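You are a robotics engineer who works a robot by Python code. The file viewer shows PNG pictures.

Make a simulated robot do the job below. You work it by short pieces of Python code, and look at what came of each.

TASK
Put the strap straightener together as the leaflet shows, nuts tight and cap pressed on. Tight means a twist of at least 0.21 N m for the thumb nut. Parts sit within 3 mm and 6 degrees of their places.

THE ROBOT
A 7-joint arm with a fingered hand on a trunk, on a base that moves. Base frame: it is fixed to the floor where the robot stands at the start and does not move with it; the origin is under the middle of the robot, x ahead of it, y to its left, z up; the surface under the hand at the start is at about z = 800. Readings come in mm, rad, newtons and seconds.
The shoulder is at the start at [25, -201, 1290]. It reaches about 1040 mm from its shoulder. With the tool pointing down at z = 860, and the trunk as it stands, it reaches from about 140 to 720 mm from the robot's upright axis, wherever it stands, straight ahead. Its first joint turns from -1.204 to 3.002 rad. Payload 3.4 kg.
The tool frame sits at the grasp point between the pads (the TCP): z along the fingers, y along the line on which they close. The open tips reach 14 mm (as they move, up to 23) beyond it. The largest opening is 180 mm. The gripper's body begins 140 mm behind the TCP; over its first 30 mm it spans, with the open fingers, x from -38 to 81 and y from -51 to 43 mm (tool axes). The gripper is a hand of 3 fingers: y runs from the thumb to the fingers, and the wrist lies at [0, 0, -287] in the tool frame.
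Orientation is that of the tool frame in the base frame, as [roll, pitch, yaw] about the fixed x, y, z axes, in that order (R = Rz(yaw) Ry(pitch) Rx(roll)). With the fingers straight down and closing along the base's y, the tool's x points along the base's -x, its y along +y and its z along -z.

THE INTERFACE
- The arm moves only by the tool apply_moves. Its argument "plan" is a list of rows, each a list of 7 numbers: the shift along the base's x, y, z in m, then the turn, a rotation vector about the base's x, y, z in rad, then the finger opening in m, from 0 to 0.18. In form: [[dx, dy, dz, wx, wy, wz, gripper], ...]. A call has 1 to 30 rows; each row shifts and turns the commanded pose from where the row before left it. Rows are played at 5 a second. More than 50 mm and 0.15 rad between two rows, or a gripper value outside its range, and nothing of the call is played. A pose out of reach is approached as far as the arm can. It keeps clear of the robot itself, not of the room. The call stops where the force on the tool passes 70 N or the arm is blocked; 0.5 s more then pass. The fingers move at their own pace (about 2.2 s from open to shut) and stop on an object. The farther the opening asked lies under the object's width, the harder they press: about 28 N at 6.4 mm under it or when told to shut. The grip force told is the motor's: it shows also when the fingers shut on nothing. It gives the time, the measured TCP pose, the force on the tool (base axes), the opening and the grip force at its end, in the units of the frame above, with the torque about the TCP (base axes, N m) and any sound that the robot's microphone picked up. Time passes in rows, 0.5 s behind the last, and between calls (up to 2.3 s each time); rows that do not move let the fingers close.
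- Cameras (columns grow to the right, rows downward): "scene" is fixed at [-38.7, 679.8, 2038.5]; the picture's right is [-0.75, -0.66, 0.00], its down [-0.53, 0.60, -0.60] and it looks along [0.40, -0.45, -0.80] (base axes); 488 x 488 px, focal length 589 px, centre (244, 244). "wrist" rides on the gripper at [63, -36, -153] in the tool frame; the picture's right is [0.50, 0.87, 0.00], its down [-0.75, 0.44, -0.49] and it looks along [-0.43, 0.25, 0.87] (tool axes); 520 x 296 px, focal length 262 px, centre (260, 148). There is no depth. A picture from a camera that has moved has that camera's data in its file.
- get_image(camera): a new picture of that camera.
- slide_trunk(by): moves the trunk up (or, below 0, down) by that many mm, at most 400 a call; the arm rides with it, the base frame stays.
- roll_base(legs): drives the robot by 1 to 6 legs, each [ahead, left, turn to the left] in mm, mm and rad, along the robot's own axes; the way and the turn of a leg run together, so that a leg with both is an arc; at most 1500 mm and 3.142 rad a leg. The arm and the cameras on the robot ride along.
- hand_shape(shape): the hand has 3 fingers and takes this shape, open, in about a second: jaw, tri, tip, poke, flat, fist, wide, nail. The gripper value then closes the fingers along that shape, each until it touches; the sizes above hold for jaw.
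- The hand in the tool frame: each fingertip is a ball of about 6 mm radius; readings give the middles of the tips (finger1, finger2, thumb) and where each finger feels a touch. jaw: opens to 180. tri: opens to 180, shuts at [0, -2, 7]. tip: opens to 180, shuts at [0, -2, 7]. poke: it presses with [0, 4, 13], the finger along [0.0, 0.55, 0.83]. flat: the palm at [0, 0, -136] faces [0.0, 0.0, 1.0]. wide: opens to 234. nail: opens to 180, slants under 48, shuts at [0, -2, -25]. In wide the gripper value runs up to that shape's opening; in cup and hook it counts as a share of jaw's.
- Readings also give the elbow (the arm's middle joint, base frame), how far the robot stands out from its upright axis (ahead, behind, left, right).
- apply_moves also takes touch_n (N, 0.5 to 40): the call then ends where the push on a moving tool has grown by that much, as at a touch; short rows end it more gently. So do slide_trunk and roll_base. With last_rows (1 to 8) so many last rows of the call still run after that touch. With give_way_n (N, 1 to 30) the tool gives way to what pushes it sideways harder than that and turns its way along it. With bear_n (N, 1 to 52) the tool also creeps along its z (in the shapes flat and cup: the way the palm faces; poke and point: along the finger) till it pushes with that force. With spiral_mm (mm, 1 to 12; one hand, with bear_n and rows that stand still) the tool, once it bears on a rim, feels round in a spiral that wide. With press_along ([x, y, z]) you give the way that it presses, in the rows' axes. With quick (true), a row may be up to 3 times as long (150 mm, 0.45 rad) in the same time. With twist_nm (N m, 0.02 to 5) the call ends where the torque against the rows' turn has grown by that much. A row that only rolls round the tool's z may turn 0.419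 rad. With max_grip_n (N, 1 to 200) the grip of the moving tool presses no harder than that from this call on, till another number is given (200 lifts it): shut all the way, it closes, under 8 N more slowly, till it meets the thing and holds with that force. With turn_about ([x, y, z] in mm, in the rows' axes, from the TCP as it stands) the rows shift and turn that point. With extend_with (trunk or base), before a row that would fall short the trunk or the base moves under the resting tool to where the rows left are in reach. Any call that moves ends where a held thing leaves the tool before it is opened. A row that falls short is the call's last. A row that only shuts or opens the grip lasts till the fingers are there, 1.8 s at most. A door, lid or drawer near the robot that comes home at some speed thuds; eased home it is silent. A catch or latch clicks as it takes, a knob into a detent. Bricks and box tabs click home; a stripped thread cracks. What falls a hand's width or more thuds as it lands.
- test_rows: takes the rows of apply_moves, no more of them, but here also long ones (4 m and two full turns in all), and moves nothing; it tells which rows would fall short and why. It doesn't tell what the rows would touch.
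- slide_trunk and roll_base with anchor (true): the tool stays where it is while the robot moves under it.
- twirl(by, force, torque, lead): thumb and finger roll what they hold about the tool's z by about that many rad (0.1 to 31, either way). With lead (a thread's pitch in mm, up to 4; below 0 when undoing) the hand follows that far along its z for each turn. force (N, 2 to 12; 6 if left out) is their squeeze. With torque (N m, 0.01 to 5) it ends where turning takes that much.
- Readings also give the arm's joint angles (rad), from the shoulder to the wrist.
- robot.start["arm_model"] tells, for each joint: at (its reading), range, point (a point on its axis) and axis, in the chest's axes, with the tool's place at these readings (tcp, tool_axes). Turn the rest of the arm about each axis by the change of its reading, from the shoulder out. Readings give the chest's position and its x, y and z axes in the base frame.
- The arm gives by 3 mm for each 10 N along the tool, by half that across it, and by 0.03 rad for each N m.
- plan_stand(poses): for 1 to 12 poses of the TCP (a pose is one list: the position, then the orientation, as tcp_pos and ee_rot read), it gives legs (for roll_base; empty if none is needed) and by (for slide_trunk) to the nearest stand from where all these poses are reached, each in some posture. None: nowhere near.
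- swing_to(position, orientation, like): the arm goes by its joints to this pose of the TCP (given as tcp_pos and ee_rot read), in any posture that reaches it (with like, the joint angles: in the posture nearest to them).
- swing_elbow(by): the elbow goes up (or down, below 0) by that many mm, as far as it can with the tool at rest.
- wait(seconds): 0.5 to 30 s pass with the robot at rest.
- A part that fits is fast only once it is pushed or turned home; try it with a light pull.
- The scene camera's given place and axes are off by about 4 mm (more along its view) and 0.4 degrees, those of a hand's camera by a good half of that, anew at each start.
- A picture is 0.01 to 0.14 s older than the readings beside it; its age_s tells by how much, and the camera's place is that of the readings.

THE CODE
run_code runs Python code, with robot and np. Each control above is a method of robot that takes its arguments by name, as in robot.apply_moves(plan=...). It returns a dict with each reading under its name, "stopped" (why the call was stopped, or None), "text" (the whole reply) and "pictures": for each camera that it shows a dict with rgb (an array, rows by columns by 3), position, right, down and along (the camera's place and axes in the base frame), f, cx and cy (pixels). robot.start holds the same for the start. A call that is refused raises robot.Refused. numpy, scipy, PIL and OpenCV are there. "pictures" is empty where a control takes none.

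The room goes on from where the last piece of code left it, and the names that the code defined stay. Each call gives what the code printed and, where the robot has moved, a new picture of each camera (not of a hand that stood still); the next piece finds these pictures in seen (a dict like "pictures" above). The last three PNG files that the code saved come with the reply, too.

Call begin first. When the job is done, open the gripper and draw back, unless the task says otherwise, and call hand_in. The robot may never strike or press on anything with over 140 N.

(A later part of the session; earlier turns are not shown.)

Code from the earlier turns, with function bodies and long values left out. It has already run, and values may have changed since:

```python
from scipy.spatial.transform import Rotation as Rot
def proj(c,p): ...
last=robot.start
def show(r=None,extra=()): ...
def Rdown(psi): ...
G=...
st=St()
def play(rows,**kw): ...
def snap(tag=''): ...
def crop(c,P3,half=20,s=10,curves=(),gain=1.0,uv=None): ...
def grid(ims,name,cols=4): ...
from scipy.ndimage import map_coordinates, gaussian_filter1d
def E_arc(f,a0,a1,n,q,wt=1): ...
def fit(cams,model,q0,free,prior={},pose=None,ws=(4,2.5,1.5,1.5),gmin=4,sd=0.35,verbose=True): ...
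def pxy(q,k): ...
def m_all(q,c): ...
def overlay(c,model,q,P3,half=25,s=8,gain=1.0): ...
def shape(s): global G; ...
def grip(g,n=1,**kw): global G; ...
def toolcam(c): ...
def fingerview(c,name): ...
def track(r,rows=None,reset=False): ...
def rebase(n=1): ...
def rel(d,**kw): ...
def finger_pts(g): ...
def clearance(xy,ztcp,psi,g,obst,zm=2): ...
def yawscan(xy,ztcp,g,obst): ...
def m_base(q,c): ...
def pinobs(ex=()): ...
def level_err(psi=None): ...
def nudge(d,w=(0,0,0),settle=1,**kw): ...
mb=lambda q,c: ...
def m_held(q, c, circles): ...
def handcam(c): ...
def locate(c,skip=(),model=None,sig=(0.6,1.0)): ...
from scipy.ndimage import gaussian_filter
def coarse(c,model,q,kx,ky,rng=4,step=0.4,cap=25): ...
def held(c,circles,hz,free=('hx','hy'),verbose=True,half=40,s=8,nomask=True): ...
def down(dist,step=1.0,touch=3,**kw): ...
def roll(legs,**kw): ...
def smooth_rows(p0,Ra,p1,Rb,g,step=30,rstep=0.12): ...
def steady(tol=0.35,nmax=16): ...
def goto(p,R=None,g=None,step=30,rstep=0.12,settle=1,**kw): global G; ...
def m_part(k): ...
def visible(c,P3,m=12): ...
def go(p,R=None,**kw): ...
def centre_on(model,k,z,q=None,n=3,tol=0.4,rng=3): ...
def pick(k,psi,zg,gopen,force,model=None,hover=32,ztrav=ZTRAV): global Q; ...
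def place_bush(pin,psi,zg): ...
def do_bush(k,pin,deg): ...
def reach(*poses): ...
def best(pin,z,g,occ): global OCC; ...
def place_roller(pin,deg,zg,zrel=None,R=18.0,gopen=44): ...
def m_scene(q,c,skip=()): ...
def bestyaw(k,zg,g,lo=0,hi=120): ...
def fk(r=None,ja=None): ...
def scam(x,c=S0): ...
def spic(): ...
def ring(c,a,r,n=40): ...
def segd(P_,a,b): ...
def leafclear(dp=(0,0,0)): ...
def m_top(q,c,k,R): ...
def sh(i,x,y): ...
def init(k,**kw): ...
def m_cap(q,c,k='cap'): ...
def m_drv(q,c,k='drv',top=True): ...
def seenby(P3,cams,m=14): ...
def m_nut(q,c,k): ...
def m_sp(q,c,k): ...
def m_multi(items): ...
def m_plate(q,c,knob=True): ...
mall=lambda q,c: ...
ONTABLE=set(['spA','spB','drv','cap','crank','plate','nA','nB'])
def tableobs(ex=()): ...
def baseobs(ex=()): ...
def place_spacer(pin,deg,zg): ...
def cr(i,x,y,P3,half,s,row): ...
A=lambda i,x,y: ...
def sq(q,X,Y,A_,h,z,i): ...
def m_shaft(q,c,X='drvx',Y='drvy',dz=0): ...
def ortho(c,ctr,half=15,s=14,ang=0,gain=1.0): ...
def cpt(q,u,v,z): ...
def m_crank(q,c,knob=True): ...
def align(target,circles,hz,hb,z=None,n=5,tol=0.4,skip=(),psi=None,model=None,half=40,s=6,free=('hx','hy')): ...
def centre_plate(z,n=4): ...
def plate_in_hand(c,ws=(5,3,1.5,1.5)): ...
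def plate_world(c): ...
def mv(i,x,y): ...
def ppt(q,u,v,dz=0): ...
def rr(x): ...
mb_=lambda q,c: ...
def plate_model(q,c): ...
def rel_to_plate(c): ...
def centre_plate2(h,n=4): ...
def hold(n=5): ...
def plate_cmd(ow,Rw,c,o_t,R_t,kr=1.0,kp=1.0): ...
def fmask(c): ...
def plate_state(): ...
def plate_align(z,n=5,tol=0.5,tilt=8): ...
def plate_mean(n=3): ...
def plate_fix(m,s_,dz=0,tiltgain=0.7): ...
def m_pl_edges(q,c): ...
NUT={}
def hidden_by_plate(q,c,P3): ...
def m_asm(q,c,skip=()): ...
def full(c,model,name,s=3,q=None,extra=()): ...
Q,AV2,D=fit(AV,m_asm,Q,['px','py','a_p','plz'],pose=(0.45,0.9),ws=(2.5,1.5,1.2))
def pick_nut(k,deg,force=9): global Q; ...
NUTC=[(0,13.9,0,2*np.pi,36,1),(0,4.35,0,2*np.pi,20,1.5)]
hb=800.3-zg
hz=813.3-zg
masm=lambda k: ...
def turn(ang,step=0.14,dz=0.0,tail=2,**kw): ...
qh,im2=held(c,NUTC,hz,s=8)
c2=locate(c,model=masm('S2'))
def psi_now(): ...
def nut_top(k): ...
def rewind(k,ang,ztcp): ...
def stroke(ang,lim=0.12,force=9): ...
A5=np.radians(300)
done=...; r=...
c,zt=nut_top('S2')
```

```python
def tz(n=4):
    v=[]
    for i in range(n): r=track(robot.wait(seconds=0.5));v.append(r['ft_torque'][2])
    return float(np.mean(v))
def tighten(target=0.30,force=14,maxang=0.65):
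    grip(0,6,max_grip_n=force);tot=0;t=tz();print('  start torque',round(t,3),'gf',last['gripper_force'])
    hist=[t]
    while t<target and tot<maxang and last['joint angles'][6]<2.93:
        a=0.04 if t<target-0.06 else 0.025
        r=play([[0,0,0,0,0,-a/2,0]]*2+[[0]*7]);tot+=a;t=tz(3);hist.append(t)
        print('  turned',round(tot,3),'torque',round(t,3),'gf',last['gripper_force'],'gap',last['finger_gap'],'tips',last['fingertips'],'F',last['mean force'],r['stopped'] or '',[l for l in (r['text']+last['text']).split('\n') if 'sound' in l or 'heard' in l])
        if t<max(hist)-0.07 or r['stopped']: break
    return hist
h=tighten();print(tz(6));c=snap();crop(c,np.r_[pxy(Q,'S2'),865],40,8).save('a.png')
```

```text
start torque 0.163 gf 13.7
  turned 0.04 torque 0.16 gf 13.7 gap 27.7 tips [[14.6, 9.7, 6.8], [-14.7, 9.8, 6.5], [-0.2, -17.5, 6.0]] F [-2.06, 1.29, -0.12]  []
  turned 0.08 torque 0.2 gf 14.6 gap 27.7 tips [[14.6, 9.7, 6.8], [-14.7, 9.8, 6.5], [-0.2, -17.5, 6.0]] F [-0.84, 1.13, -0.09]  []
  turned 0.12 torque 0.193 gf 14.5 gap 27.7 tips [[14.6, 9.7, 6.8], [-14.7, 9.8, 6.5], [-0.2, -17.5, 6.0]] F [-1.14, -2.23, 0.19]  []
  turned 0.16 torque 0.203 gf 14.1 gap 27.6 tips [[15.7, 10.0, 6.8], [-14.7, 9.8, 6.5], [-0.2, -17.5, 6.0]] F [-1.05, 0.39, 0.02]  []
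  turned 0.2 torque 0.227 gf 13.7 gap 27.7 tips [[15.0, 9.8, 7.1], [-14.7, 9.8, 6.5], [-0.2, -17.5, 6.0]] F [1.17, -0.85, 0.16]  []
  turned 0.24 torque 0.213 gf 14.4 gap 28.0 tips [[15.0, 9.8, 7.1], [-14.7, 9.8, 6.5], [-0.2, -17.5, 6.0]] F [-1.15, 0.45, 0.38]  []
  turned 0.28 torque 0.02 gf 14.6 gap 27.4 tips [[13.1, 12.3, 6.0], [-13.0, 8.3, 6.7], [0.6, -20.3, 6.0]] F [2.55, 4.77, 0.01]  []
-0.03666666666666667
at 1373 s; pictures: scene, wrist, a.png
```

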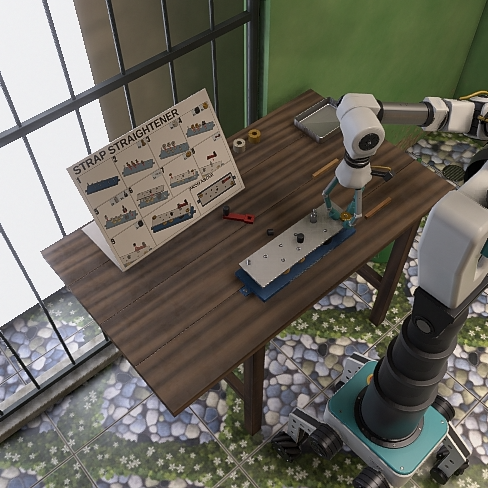

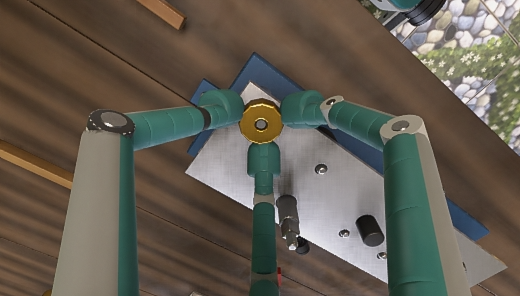

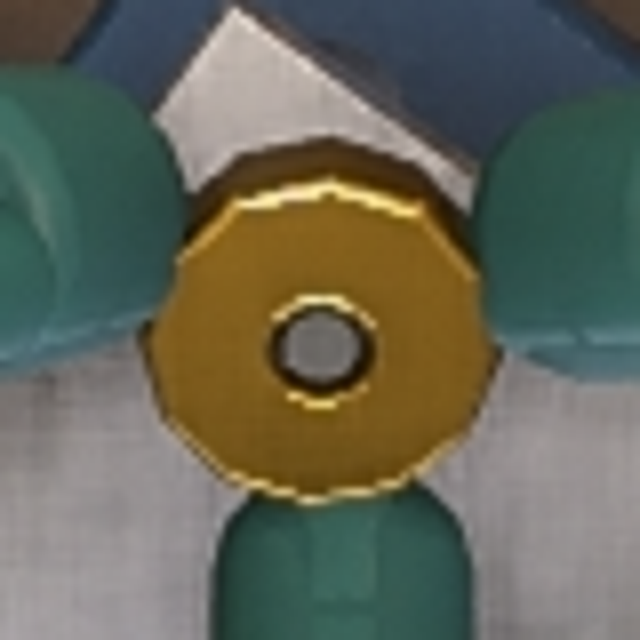

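```python
def nut_angle(c,xy,z):
    best=[]
    img=c['rgb'].astype(float);gx=gaussian_filter(img,(0.6,0.6,0),order=(0,1,0));gy=gaussian_filter(img,(0.6,0.6,0),order=(1,0,0))
    m=fmask(c);angs=np.radians(np.arange(0,30,0.5));sc=[]
    for a0 in angs:
        s_=0
        for k in range(12):
            a=a0+k*np.pi/6;nrm_=np.array([np.cos(a),np.sin(a),0]);t=np.array([-np.sin(a),np.cos(a),0]);b=0
            for r_ in(13.0,13.4,13.8,14.2):
                P3=np.r_[xy,z]+nrm_*r_+np.linspace(-3,3,9)[:,None]*t;uv=proj(c,P3);tt=uv[-1]-uv[0];tt/=np.linalg.norm(tt)
                co=[uv[:,1]-.5,uv[:,0]-.5];g=np.stack([map_coordinates(gx[...,j],co,order=1)*tt[1]-map_coordinates(gy[...,j],co,order=1)*tt[0] for j in range(3)],1)
                b=max(b,np.linalg.norm(g.mean(0))-np.linalg.norm(g.std(0)))
            s_+=b
        sc.append(s_)
    sc=np.array(sc);ph=np.angle((sc*np.exp(1j*12*angs)).sum())/12
    return ph%(np.pi/6)   # direction of a flat's normal
def regrip_flats(k,deg,ztcp):
    grip(38,2);x,y=pxy(Q,k)
    goto(st.p,Rot.from_euler('z',(np.radians(deg)-psi_now()+np.pi)%(2*np.pi)-np.pi).as_matrix()@st.R,touch_n=6)
    c,zt=nut_top(k);a=nut_angle(c,(x,y),zt)
    e_=(a-(psi_now()+np.radians(30))+np.pi/12)%(np.pi/6)-np.pi/12
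    print('  flats at',round(np.degrees(a),1),'finger error',round(np.degrees(e_),1),'top',round(zt,1))
    goto(st.p,Rot.from_euler('z',e_).as_matrix()@st.R)
    for i in range(4):
        c,zt=nut_top(k);d=np.array([x,y,ztcp])-c['tp']
        if np.hypot(*d[:2])<0.5 and abs(d[2])<0.5: break
        nudge(d*0.8,level_err()*0.4)
    print('  d',d,'j7',last['joint angles'][6]);return c,a
def tighten(target=0.30,force=14,maxang=0.65):
    grip(0,9,max_grip_n=force);hold(9);tot=0;t=tz();print('  start torque',round(t,3),'gf',last['gripper_force'],'touch',last.get('touch'))
    hist=[t];known=set(last.keys())
    while t<target and tot<maxang and last['joint angles'][6]<2.93:
        a=0.03 if t<target-0.08 else 0.015
        r=play([[0,0,0,0,0,-a/2,0]]*2+[[0]*7]);tot+=a;t=tz(3);hist.append(t)
        print('  turned',round(tot,3),'torque',round(t,3),'gf',last['gripper_force'],'gap',last['finger_gap'],'F',last['mean force'],r['stopped'] or '',{k:x[k] for x in(r,last) for k in x if k not in known and 'joints' not in k})
        if t<max(hist)-0.07 or r['stopped']: break
    return hist
c,a0=regrip_flats('S2',100,870.4);im=crop(c,np.r_[pxy(Q,'S2'),865],40,8)
h=tighten(0.30,23);print(tz(6));c,zt=nut_top('S2');print('nut turned',np.degrees((nut_angle(c,pxy(Q,'S2'),zt)-a0+np.pi/12)%(np.pi/6)-np.pi/12))
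grid([im,crop(c,np.r_[pxy(Q,'S2'),865],40,8)],'a.png',2)
```

```text
flats at 11.6 finger error 1.6 top 869.3
  d [-0.17 -0.2  -0.08] j7 0.867
  t 1385.9 z 869.1 meanF [2.41, 0.3, 0.1] T [-0.02, -0.02, -0.03] gap 25.9 gf 22.7 tips [[14.3, 9.4, 6.7], [-16.4, 10.2, 5.6], [0.1, -17.1, 6.3]] 
  start torque -0.058 gf 23.2 touch [[13.2, 6.7, 7.0], [-13.0, 7.8, 5.8], [0.8, -14.0, 5.5]]
  turned 0.03 torque -0.03 gf 23.1 gap 25.6 F [1.36, -0.65, -0.09]  {}
  turned 0.06 torque 0.073 gf 22.9 gap 26.0 F [0.22, 2.4, -2.58]  {}
  turned 0.09 torque 0.153 gf 23.1 gap 26.0 F [-0.28, 1.82, -3.24]  {}
  turned 0.12 torque 0.217 gf 23.9 gap 25.3 F [0.34, 2.27, -0.49]  {}
  turned 0.15 torque 0.223 gf 22.9 gap 25.3 F [-0.77, 2.12, -0.37]  {}
  turned 0.165 torque 0.223 gf 23.5 gap 25.3 F [-1.35, 1.35, -0.07]  {}
  turned 0.18 torque 0.217 gf 23.2 gap 25.3 F [-1.27, 1.44, -0.12]  {}
  turned 0.21 torque 0.233 gf 23.0 gap 25.3 F [-0.82, 1.43, -1.19]  {}
  turned 0.225 torque 0.233 gf 22.7 gap 25.3 F [-1.47, 1.79, -1.47]  {}
  turned 0.24 torque 0.237 gf 23.1 gap 25.3 F [-1.39, 1.26, -1.48]  {}
  turned 0.255 torque 0.243 gf 23.1 gap 25.3 F [-1.53, 1.83, -1.74]  {}
  turned 0.27 torque 0.253 gf 23.2 gap 25.4 F [-0.92, 1.94, 0.08]  {}
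  turned 0.285 torque 0.237 gf 23.3 gap 25.5 F [-0.84, 1.89, 0.41]  {}
  turned 0.3 torque 0.25 gf 23.2 gap 25.5 F [-1.33, 1.67, -0.41]  {}
  turned 0.315 torque 0.27 gf 23.0 gap 25.5 F [0.55, 0.1, 0.1]  {}
  turned 0.33 torque 0.257 gf 22.6 gap 25.4 F [-0.35, 0.82, 0.05]  {}
  turned 0.345 torque 0.237 gf 22.9 gap 25.4 F [-1.52, 1.27, -0.61]  {}
  turned 0.36 torque 0.277 gf 23.4 gap 25.3 F [-1.17, 1.57, -0.68]  {}
  turned 0.375 torque 0.257 gf 23.0 gap 25.9 F [-2.33, 2.38, -1.14]  {}
  turned 0.39 torque 0.28 gf 23.2 gap 25.8 F [-1.35, 1.67, -0.38]  {}
  turned 0.405 torque 0.257 gf 23.0 gap 25.8 F [-1.13, 1.98, -0.79]  {}
  turned 0.42 torque 0.28 gf 23.2 gap 25.8 F [-0.89, 1.03, -0.79]  {}
  turned 0.435 torque 0.287 gf 23.1 gap 25.5 F [-1.22, 1.64, -0.52]  {}
  turned 0.45 torque 0.27 gf 22.7 gap 25.5 F [-1.72, 1.69, -0.9]  {}
  turned 0.465 torque 0.303 gf 22.8 gap 25.5 F [-1.52, 1.67, -0.81]  {}
0.27999999999999997
nut turned 7.153012779597462
at 1447 s; pictures: scene, wrist, a.png
```

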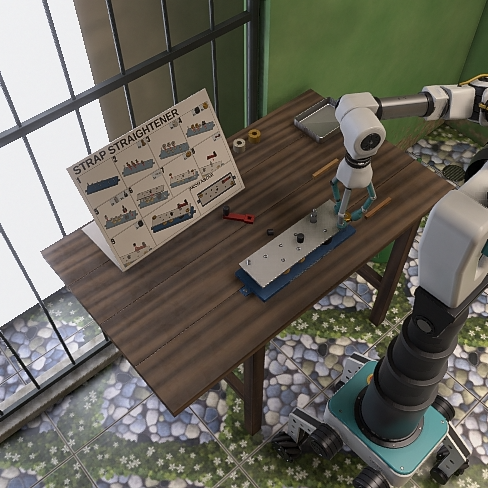

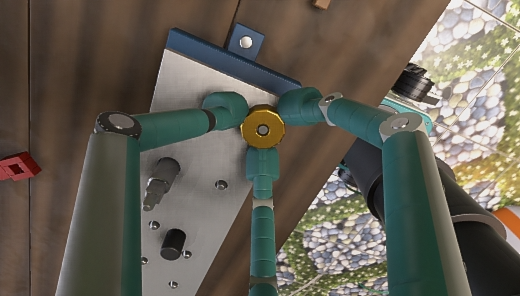

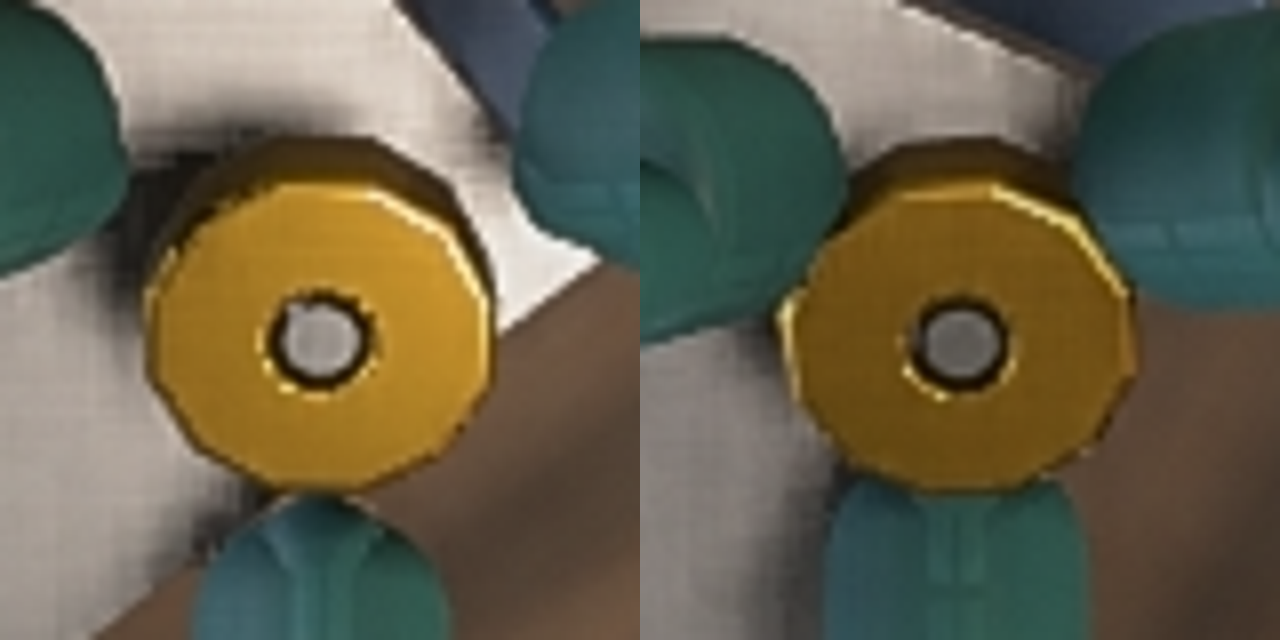

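```python
play([[0,0,0,0,0,-0.02,0]]*4+[[0]*7]);print('final torque',tz(8))
grip(38,3,max_grip_n=9);NUT['S2']=True;c,zt=nut_top('S2');ANG={'S2':nut_angle(c,pxy(Q,'S2'),zt)};print(zt,np.degrees(ANG['S2']))
goto(st.p+[0,0,60],step=12);rebase();go((430,-330,935),Rdown(np.radians(105)))
go((Q['nAx'],Q['nAy'],880),Rdown(np.radians(105)),g=42);go((Q['nAx'],Q['nAy'],845),step=15)
c=snap();Q['nuH']=13;Q,_,_=fit([c],lambda q,c:m_nut(q,c,'nA'),Q,['nAx','nAy'],ws=(2.5,1.5));a=np.degrees(nut_angle(c,(Q['nAx'],Q['nAy']),814.2));print('flats',a)
zg,im=pick_nut('nA',90+a);ONTABLE.discard('nA')
qh,im2=held(snap(),NUTC,814-zg,s=6);grid([im,im2],'a.png',2);show(extra=['touch'])
```

```text
final torque 0.30625
869.0064039220412 19.68173300400966
nAx=512.67±0.07 nAy=-514.41±0.06 | n 64 med 0.26
flats 18.279929038441637
  centre nA [ 512.1 -515. ] d [-0.47 -0.5   0.51] w [-2.27  2.58  0.  ]
  centre nA [ 512.5 -514.8] d [ 0.37  0.15 -0.39] w [-2.39  2.53  0.  ]
  centre nA [ 512.4 -515.1] d [-0.77  0.04 -0.35] w [-1.63  3.19  0.  ]
  centre nA [ 512.1 -514.8] d [0.64 0.06 0.83] w [-1.13  2.15  0.  ]
  down -> z 814.4 F [0.2, 0.0, 0.8] T [-0.03, 0.01, -0.01] stop stopped in row 14: the force on the tool changed by as much as was ask 
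None
t 1485.1 stop None tcp [511.7, -515.1, 816.4] rot [-3.138, 0.0, -1.256] F [-0.8, 0.5, 0.1] T [0.0, 0.03, 0.0] gap 27.2 gf 8.9 ('touch', [[12.5, 8.3, 7.2], [-13.3, 7.7, 6.2], [-0.7, -14.7, 5.8]])
hx=-0.64±0.05 hy=-0.50±0.05 | n 51 med 0.28
t 1490.9 stop None tcp [510.8, -514.9, 930.4] rot [-3.138, 0.0, -1.256] F [1.2, 0.2, -0.2] T [-0.03, 0.0, 0.04] gap 27.4 gf 8.8 ('touch', [[11.8, 6.9, 6.8], [-12.6, 6.8, 6.3], [-0.6, -14.1, 5.7]])
at 1491 s; pictures: scene, wrist, a.png
```

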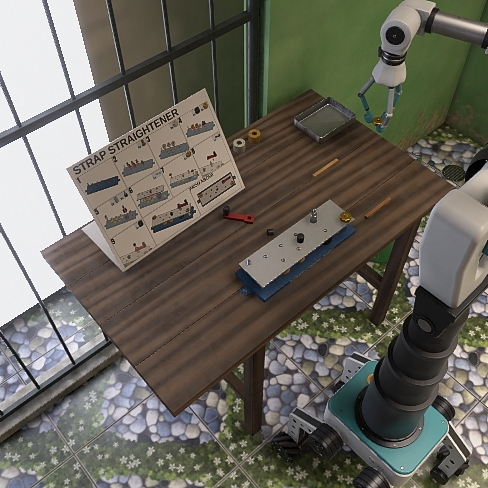

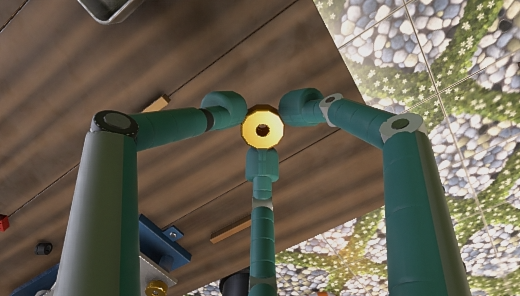

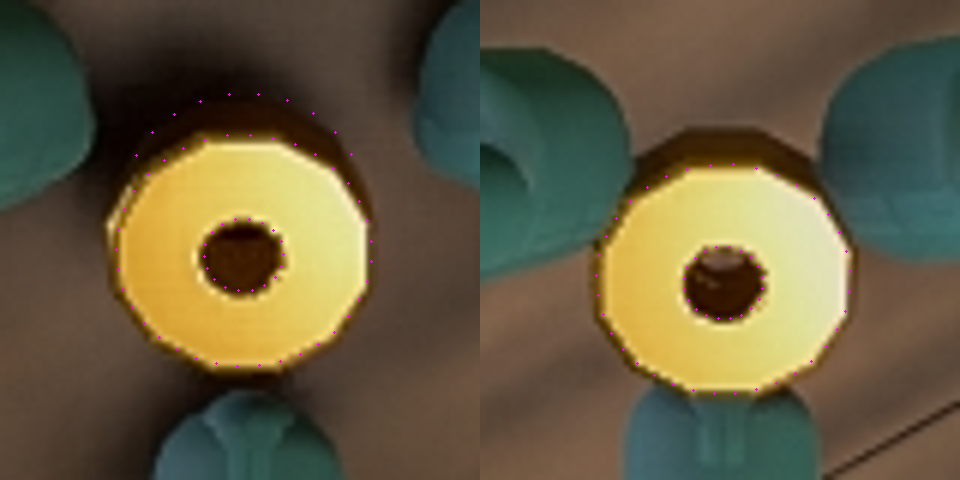

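```python
hb=800.3-zg;hz=813.8-zg;xy=pxy(Q,'S1')
go((490,-250,940),Rdown(np.radians(200)));go((*xy,930),Rdown(np.radians(320)));go((*xy,872.5-hb),step=12);show(extra=['joint angles','elbow'])
c,d,im=align(xy,NUTC,hz,hb,872.5-hb,model=masm('S1'),tol=0.35,n=7)
full(c,masm('S1'),'b.png');assert np.hypot(*d[:2])<0.8
r=down(10,0.5,2.0)
if not r['stopped']: r=down(8,0.4,2.0)
hold(4);qh,im2=held(snap(),NUTC,hz,s=6);grid([im,im2],'a.png',2);print('nut bottom',st.rp[2]+hb,last['text'])
```

```text
t 1505.0 stop None tcp [501.1, 49.7, 888.0] rot [-3.135, 0.006, 2.444] F [0.1, 0.0, 0.2] T [0.02, 0.01, 0.03] gap 26.6 gf 9.1 ('joint angles', [1.283, 0.098, -1.504, 1.503, -1.88, 1.595, -2.721]) ('elbow', [434.0, -296.2, 1180.7])
  align held [-0.3   0.19  0.    0.  ] d [ 0.24  1.15 -0.65] w [9.29 0.67 0.  ] D [-0.88 -0.51  0.58 -0.36  0.33  0.42]
  align held [-0.37  0.21  0.    0.  ] d [ 0.14  1.25 -0.75] w [9.26 0.72 0.  ] D [-0.93 -0.45  0.64 -0.31  0.29  0.38]
  align held [-0.3   0.17  0.    0.  ] d [-0.06 -0.1  -0.66] w [-3.23  0.02  0.  ] D [-0.58  0.15  0.75 -0.35  0.2   0.08]
  down -> z 881.5 F [-0.2, 0.1, -0.9] T [0.01, 0.01, 0.03] stop stopped in row 17: the force on the tool changed by as much as was ask 
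  t 1512.0 z 881.7 meanF [-0.1, -0.22, -0.55] T [-0.01, 0.0, -0.01] gap 27.9 gf 9.0 tips [[13.9, 10.1, 6.7], [-15.7, 9.9, 7.0], [0.1, -18.6, 6.5]] 
hx=-0.92±0.05 hy=-1.10±0.05 | n 50 med 0.31
nut bottom 866.356552520323 time: 1512.0
tcp_pos: [501.0, 50.1, 881.7]
ee_rot: [3.138, -0.002, 2.445]
force: [-0.6, -0.3, -0.5]
mean force: [-0.1, -0.22, -0.55]
ft_torque: [-0.01, 0.0, -0.01]
finger_gap: 27.9
gripper_force: 9.0
shape: tip
fingertips: [[13.9, 10.1, 6.7], [-15.7, 9.9, 7.0], [0.1, -18.6, 6.5]]
touch: [[11.4, 7.9, 7.2], [-12.9, 6.6, 6.1], [0.1, -13.9, 6.2]]
joint angles: [1.274, 0.103, -1.508, 1.501, -1.885, 1.576, -2.728]
elbow: [432.7, -299.0, 1179.1]
joints allow a turn about the tool's z of: [5.934, -0.175]
trunk travel left (down, up): [-400.0, 142.0]
robot x, y, heading: [64.7, -52.5, -0.097]
stands out: [534.0, 279.0, 258.0, 278.0]
chest position: [71.0, -55.5, 1293.9]
chest axes: [[0.995, -0.0983, -0.018], [0.0983, 0.9952, 0.0016], [0.0177, -0.0034, 0.9998]]
stops so far: 1
at 1512 s; pictures: scene, wrist, b.png, a.png
```

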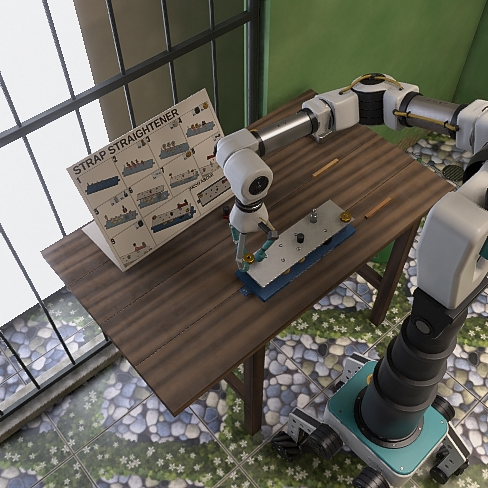

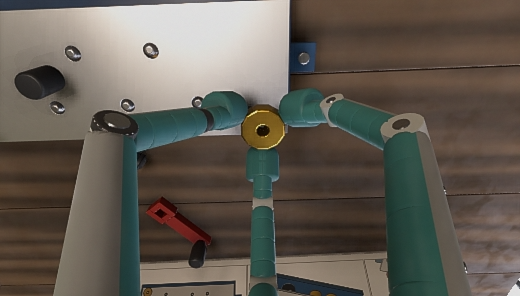

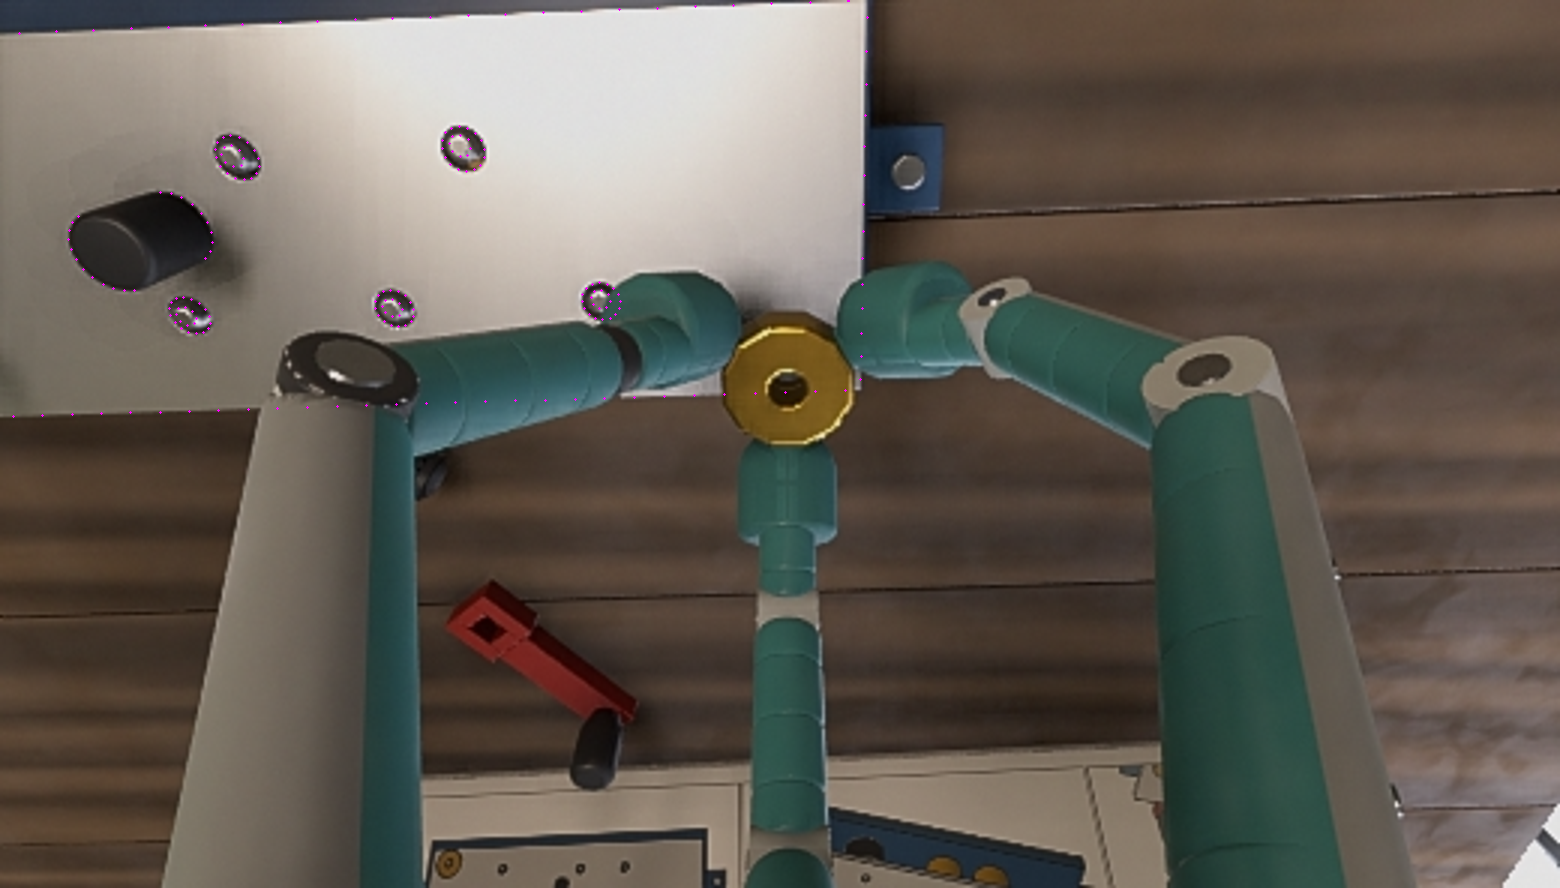

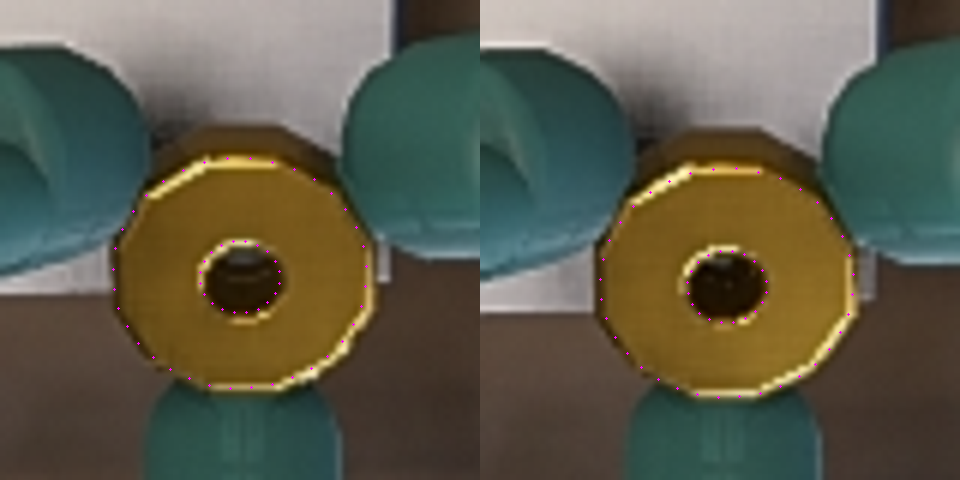

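```python
c,d,im=align(xy,NUTC,hz,hb,None,model=masm('S1'),tol=0.4,n=3)
for i in range(3):
    r=down(max(1,st.rp[2]+hb-857),0.4,2.2);hold(4);print('nut bottom',st.rp[2]+hb)
    if st.rp[2]+hb<860.5: break
qh,im2=held(snap(),NUTC,hz,s=6);grid([im,im2],'a.png',2)
```

```text
align held [-0.91 -1.12  0.    0.  ] d [-1.67 -0.67  0.  ] w [-4.02  0.28  0.  ] D [ 0.27  0.22  0.55 -0.31  0.04  0.23]
  align held [-0.86 -0.06  0.    0.  ] d [0.4  0.34 0.  ] w [-2.82  1.09  0.  ] D [ 0.7  -0.12  0.81 -0.38 -0.03 -0.12]
  align held [-0.82  0.06  0.    0.  ] d [0.55 0.33 0.  ] w [-2.85  1.15  0.  ] D [ 0.7  -0.11  0.82 -0.34 -0.06 -0.05]
  down -> z 876.8 F [1.6, -0.2, 0.9] T [0.01, -0.02, 0.0] stop stopped in row 16: the force on the tool changed by as much as was ask 
  t 1518.8 z 876.8 meanF [0.91, 0.02, 0.08] T [0.02, -0.05, 0.01] gap 27.0 gf 9.1 tips [[15.8, 9.2, 6.4], [-16.1, 8.6, 6.5], [0.2, -17.9, 7.2]] 
nut bottom 861.3841899282346
  down -> z 875.2 F [2.4, -1.2, -1.2] T [-0.01, -0.01, 0.01] stop stopped in row 6: the force on the tool changed by as much as was aske 
  t 1521.3 z 876.3 meanF [2.92, -0.8, -0.84] T [-0.03, -0.01, -0.01] gap 27.0 gf 9.2 tips [[14.4, 8.8, 5.3], [-17.1, 9.1, 5.9], [0.2, -17.9, 7.2]] 
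nut bottom 860.9498441176788
  down -> z 874.2 F [0.8, -2.1, -0.3] T [0.02, -0.01, -0.02] stop stopped in row 10: the force on the tool changed by as much as was ask 
  t 1524.7 z 874.2 meanF [1.79, -1.71, 0.01] T [0.01, -0.02, 0.01] gap 27.0 gf 8.6 tips [[14.4, 8.8, 5.3], [-17.5, 9.4, 5.8], [0.2, -17.9, 7.2]] 
nut bottom 858.8412602333688
hx=-0.97±0.06 hy=-0.03±0.06 | n 53 med 0.49
at 1525 s; pictures: scene, wrist, a.png
```

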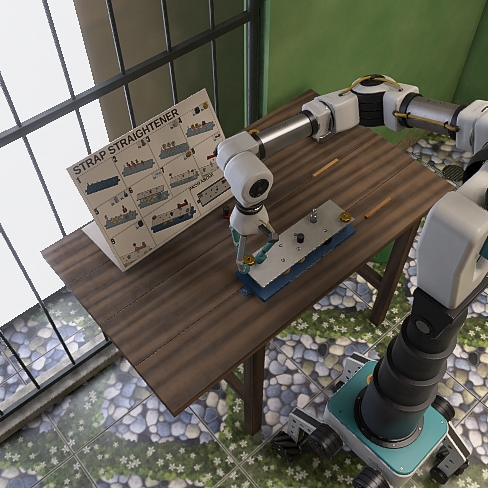

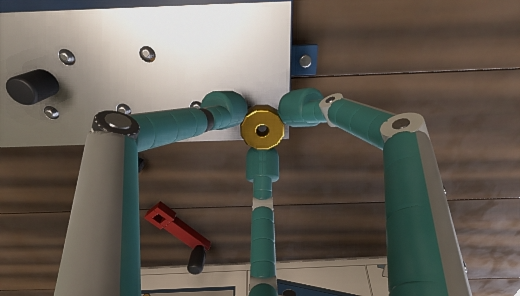

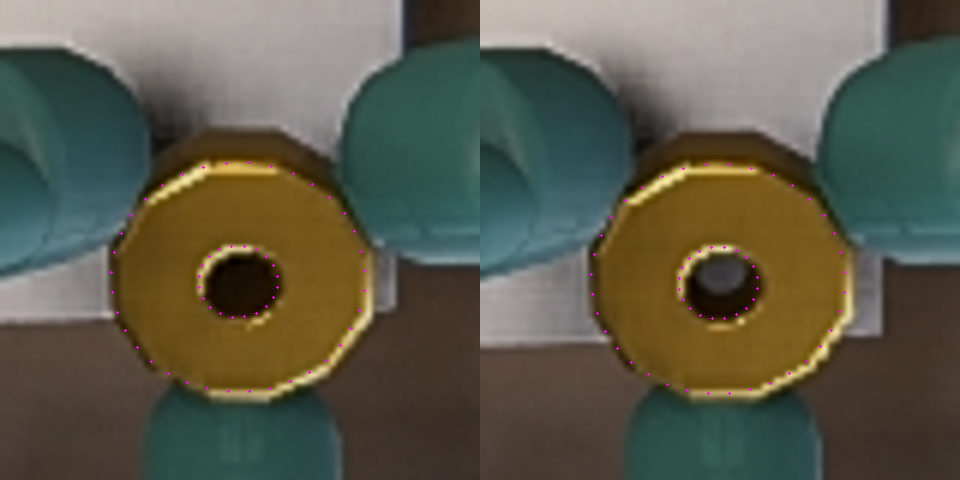

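```python
for a in(A5/2,A5/2):
    r=turn(-a,bear_n=2,twist_nm=0.12)
    if r['stopped']: break
st.nz=872
if not r['stopped']:
  for i in range(6):
    zt=rewind('S1',A5,max(870.6,st.nz+1.8));r,done=stroke(A5)
    if r['stopped']: break
print(r['text'],done);c,zt=nut_top('S1');print(zt);crop(c,np.r_[pxy(Q,'S1'),865],40,8).save('a.png')
```

```text
turn -2.62 tcp [500.19  50.82 872.1 ] yaw -0.169 j7 -0.19 F [3.14, -1.22, 1.25] T [-0.04, -0.04, 0.03] gap 27.8 gf 8.8 |  []
  turn -2.62 tcp [499.45  50.6  872.6 ] yaw -2.783 j7 2.201 F [2.26, -1.84, 1.19] T [-0.01, -0.02, 0.01] gap 28.5 gf 9.2 |  []
  nut top 873.5 d [ 1.27 -1.13  1.3 ]
  rewound: d [ 0.13  0.35 -0.54] j7 -2.709 elbow [440.4, -295.6, 1216.7] nut top 874.2
  turn -2.62 tcp [500.88  49.97 873.04] yaw -0.168 j7 -0.122 F [-0.67, 0.86, 0.38] T [0.03, -0.01, 0.02] gap 26.5 gf 8.9 |  []
  turn -2.62 tcp [501.35  49.95 872.26] yaw -2.786 j7 2.402 F [1.4, 1.87, 1.88] T [0.0, -0.01, 0.02] gap 26.4 gf 8.6 |  []
  nut top 872.7 d [0.05 0.33 3.36]
  rewound: d [ 0.1   0.3  -0.47] j7 -2.702 elbow [448.3, -296.8, 1220.9] nut top 873.0
  turn -2.62 tcp [501.01  50.52 874.13] yaw -0.167 j7 -0.11 F [1.52, 0.58, 0.75] T [-0.01, -0.02, -0.01] gap 25.2 gf 8.9 |  []
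  turn -2.62 tcp [501.59  50.02 873.72] yaw -2.786 j7 2.433 F [0.19, -0.28, 1.02] T [0.01, 0.01, 0.03] gap 25.8 gf 8.8 |  []
  nut top 871.4 d [-0.34  0.26  1.87]
  rewound: d [ 0.29  0.2  -0.23] j7 -2.7 elbow [445.0, -293.5, 1229.6] nut top 871.4
  turn -2.62 tcp [500.93  50.31 873.16] yaw -0.17 j7 -0.093 F [-0.25, 0.84, 1.44] T [0.01, 0.01, 0.02] gap 26.7 gf 8.9 |  []
  turn -2.62 tcp [501.88  50.05 872.25] yaw -2.782 j7 2.443 F [-0.77, 1.27, 2.4] T [-0.01, 0.01, 0.0] gap 26.7 gf 8.9 |  []
  nut top 870.2 d [-0.51  0.57  0.52]
  rewound: d [-0.02  0.22 -0.48] j7 -2.695 elbow [446.7, -294.0, 1235.0] nut top 870.6
  turn -2.62 tcp [501.43  50.76 870.46] yaw -0.168 j7 -0.098 F [1.96, -1.22, 2.45] T [-0.05, -0.02, 0.05] gap 26.5 gf 9.1 |  []
  turn -2.62 tcp [501.57  50.32 870.66] yaw -2.541 j7 2.229 F [-0.6, -0.6, 0.1] T [-0.02, -0.02, 0.09] gap 26.3 gf 9.1 | stopped in row 18: the torque grew by the amount asked; the commanded pose is now the meas []
time: 1621.2
tcp_pos: [501.5, 50.1, 869.9]
ee_rot: [3.138, 0.002, -2.541]
force: [-0.6, -0.6, 0.1]
ft_torque: [-0.02, -0.02, 0.09]
finger_gap: 26.3
gripper_force: 9.1
shape: tip
fingertips: [[16.1, 9.4, 7.0], [-15.5, 9.8, 7.4], [0.4, -19.5, 7.8]]
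touch: [[11.6, 7.1, 7.2], [-12.8, 6.8, 7.5], [-0.2, -15.1, 7.8]]
joint angles: [1.192, 0.101, -1.433, 1.496, -1.97, 1.63, 2.229]
elbow: [425.4, -297.7, 1154.3]
joints allow a turn about the tool's z of: [1.047, -5.236]
trunk travel left (down, up): [-401.0, 142.0]
robot x, y, heading: [64.7, -52.5, -0.097]
stands out: [535.0, 279.0, 258.0, 277.0]
chest position: [71.9, -55.1, 1295.0]
chest axes: [[0.995, -0.0983, -0.0177], [0.0983, 0.9952, 0.0018], [0.0174, -0.0035, 0.9998]]
stops so far: 1
stopped in row 18: the torque grew by the amount asked; the commanded pose is now the measured one 4.989245587954095
869.3287726887712
at 1621 s; pictures: scene, wrist, a.png
```

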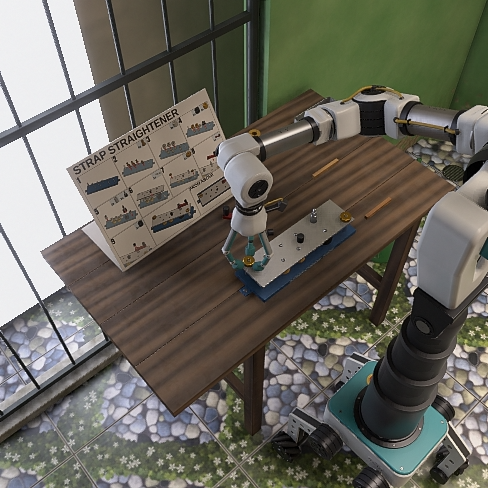

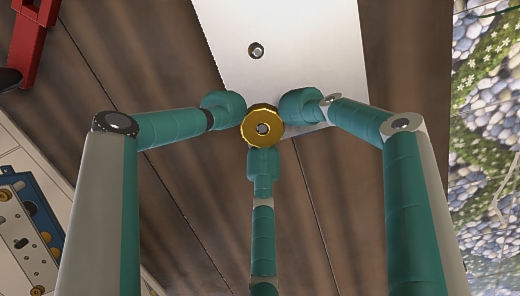

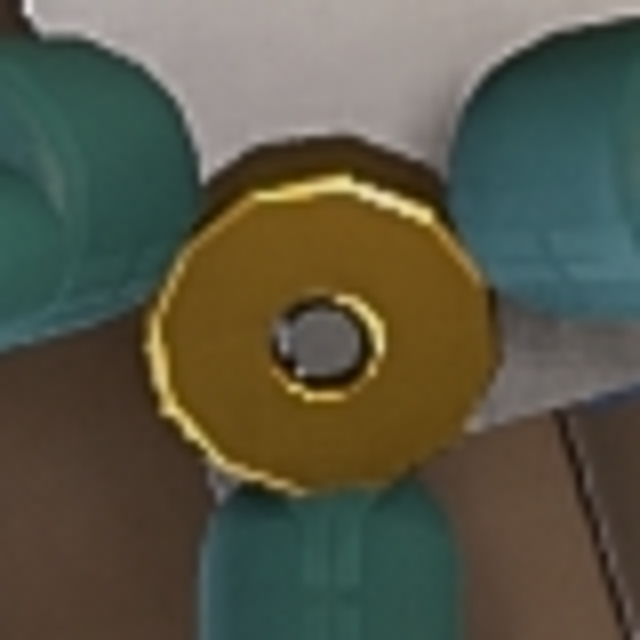

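```python
import inspect
c,a0=regrip_flats('S1',150,870.4)
print(last['elbow'])
h=tighten(0.30,23,maxang=1.0)
show()
```

```text
flats at 12.0 finger error 12.3 top 869.6
  d [0.43 0.25 0.26] j7 0.047
[442.6, -298.6, 1201.0]
  t 1635.9 z 869.2 meanF [-1.15, 0.62, -0.07] T [-0.07, 0.05, -0.01] gap 26.7 gf 23.4 tips [[14.7, 8.5, 7.6], [-14.8, 8.7, 6.0], [0.4, -17.3, 6.3]] 
  start torque 0.003 gf 22.8 touch [[12.7, 8.3, 7.3], [-12.3, 7.4, 6.2], [-0.8, -14.7, 6.4]]
  turned 0.03 torque 0.043 gf 22.7 gap 26.2 F [-1.17, 0.98, 0.27]  {}
  turned 0.06 torque 0.103 gf 22.9 gap 26.7 F [-1.39, 0.66, -0.15]  {}
  turned 0.09 torque 0.19 gf 23.2 gap 27.1 F [-2.21, 0.68, 0.1]  {}
  turned 0.12 torque 0.18 gf 22.7 gap 26.6 F [-0.62, -2.05, 0.2]  {}
  turned 0.15 torque 0.18 gf 22.7 gap 26.4 F [-0.9, -0.99, 0.1]  {}
  turned 0.18 torque 0.207 gf 23.0 gap 26.4 F [-2.15, -2.75, -0.15]  {}
  turned 0.21 torque 0.187 gf 23.5 gap 26.6 F [-1.62, -2.8, -0.18]  {}
  turned 0.24 torque 0.203 gf 22.8 gap 26.6 F [-0.83, -3.56, 0.11]  {}
  turned 0.27 torque 0.213 gf 22.8 gap 26.6 F [-2.04, -2.29, -0.04]  {}
  turned 0.3 torque 0.213 gf 22.2 gap 26.4 F [-1.38, -0.94, -0.29]  {}
  turned 0.33 torque 0.22 gf 22.9 gap 26.8 F [-1.34, -0.04, -0.03]  {}
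  turned 0.345 torque 0.217 gf 23.1 gap 26.8 F [-0.37, -2.23, -0.18]  {}
  turned 0.375 torque 0.263 gf 22.9 gap 26.8 F [-1.11, -0.71, -0.09]  {}
  turned 0.39 torque 0.247 gf 22.5 gap 26.8 F [-2.51, -1.39, 0.36]  {}
  turned 0.405 torque 0.247 gf 23.2 gap 26.7 F [-2.3, -1.83, -0.34]  {}
  turned 0.42 torque 0.24 gf 22.8 gap 26.8 F [-2.92, -1.42, 0.02]  {}
  turned 0.435 torque 0.26 gf 22.9 gap 26.7 F [-2.9, -1.75, 0.05]  {}
  turned 0.45 torque 0.273 gf 23.1 gap 26.8 F [-2.08, 0.26, 0.19]  {}
  turned 0.465 torque 0.28 gf 23.0 gap 26.8 F [-3.4, -0.79, 0.37]  {}
  turned 0.48 torque 0.287 gf 23.3 gap 26.5 F [-2.89, -0.37, 0.28]  {}
  turned 0.495 torque 0.26 gf 22.9 gap 26.6 F [-1.4, 0.23, 0.19]  {}
  turned 0.51 torque 0.267 gf 22.7 gap 26.5 F [-3.16, -0.37, 0.12]  {}
  turned 0.525 torque 0.25 gf 23.2 gap 26.6 F [-0.17, -1.99, 0.01]  {}
  turned 0.54 torque 0.303 gf 23.2 gap 26.6 F [-2.28, -2.1, 0.03]  {}
t 1692.2 stop None tcp [501.3, 49.8, 870.0] rot [3.139, -0.002, -0.847] F [-2.5, -1.6, 0.3] T [-0.02, 0.01, 0.32] gap 26.6 gf 23.2
at 1692 s; pictures: scene, wrist
```

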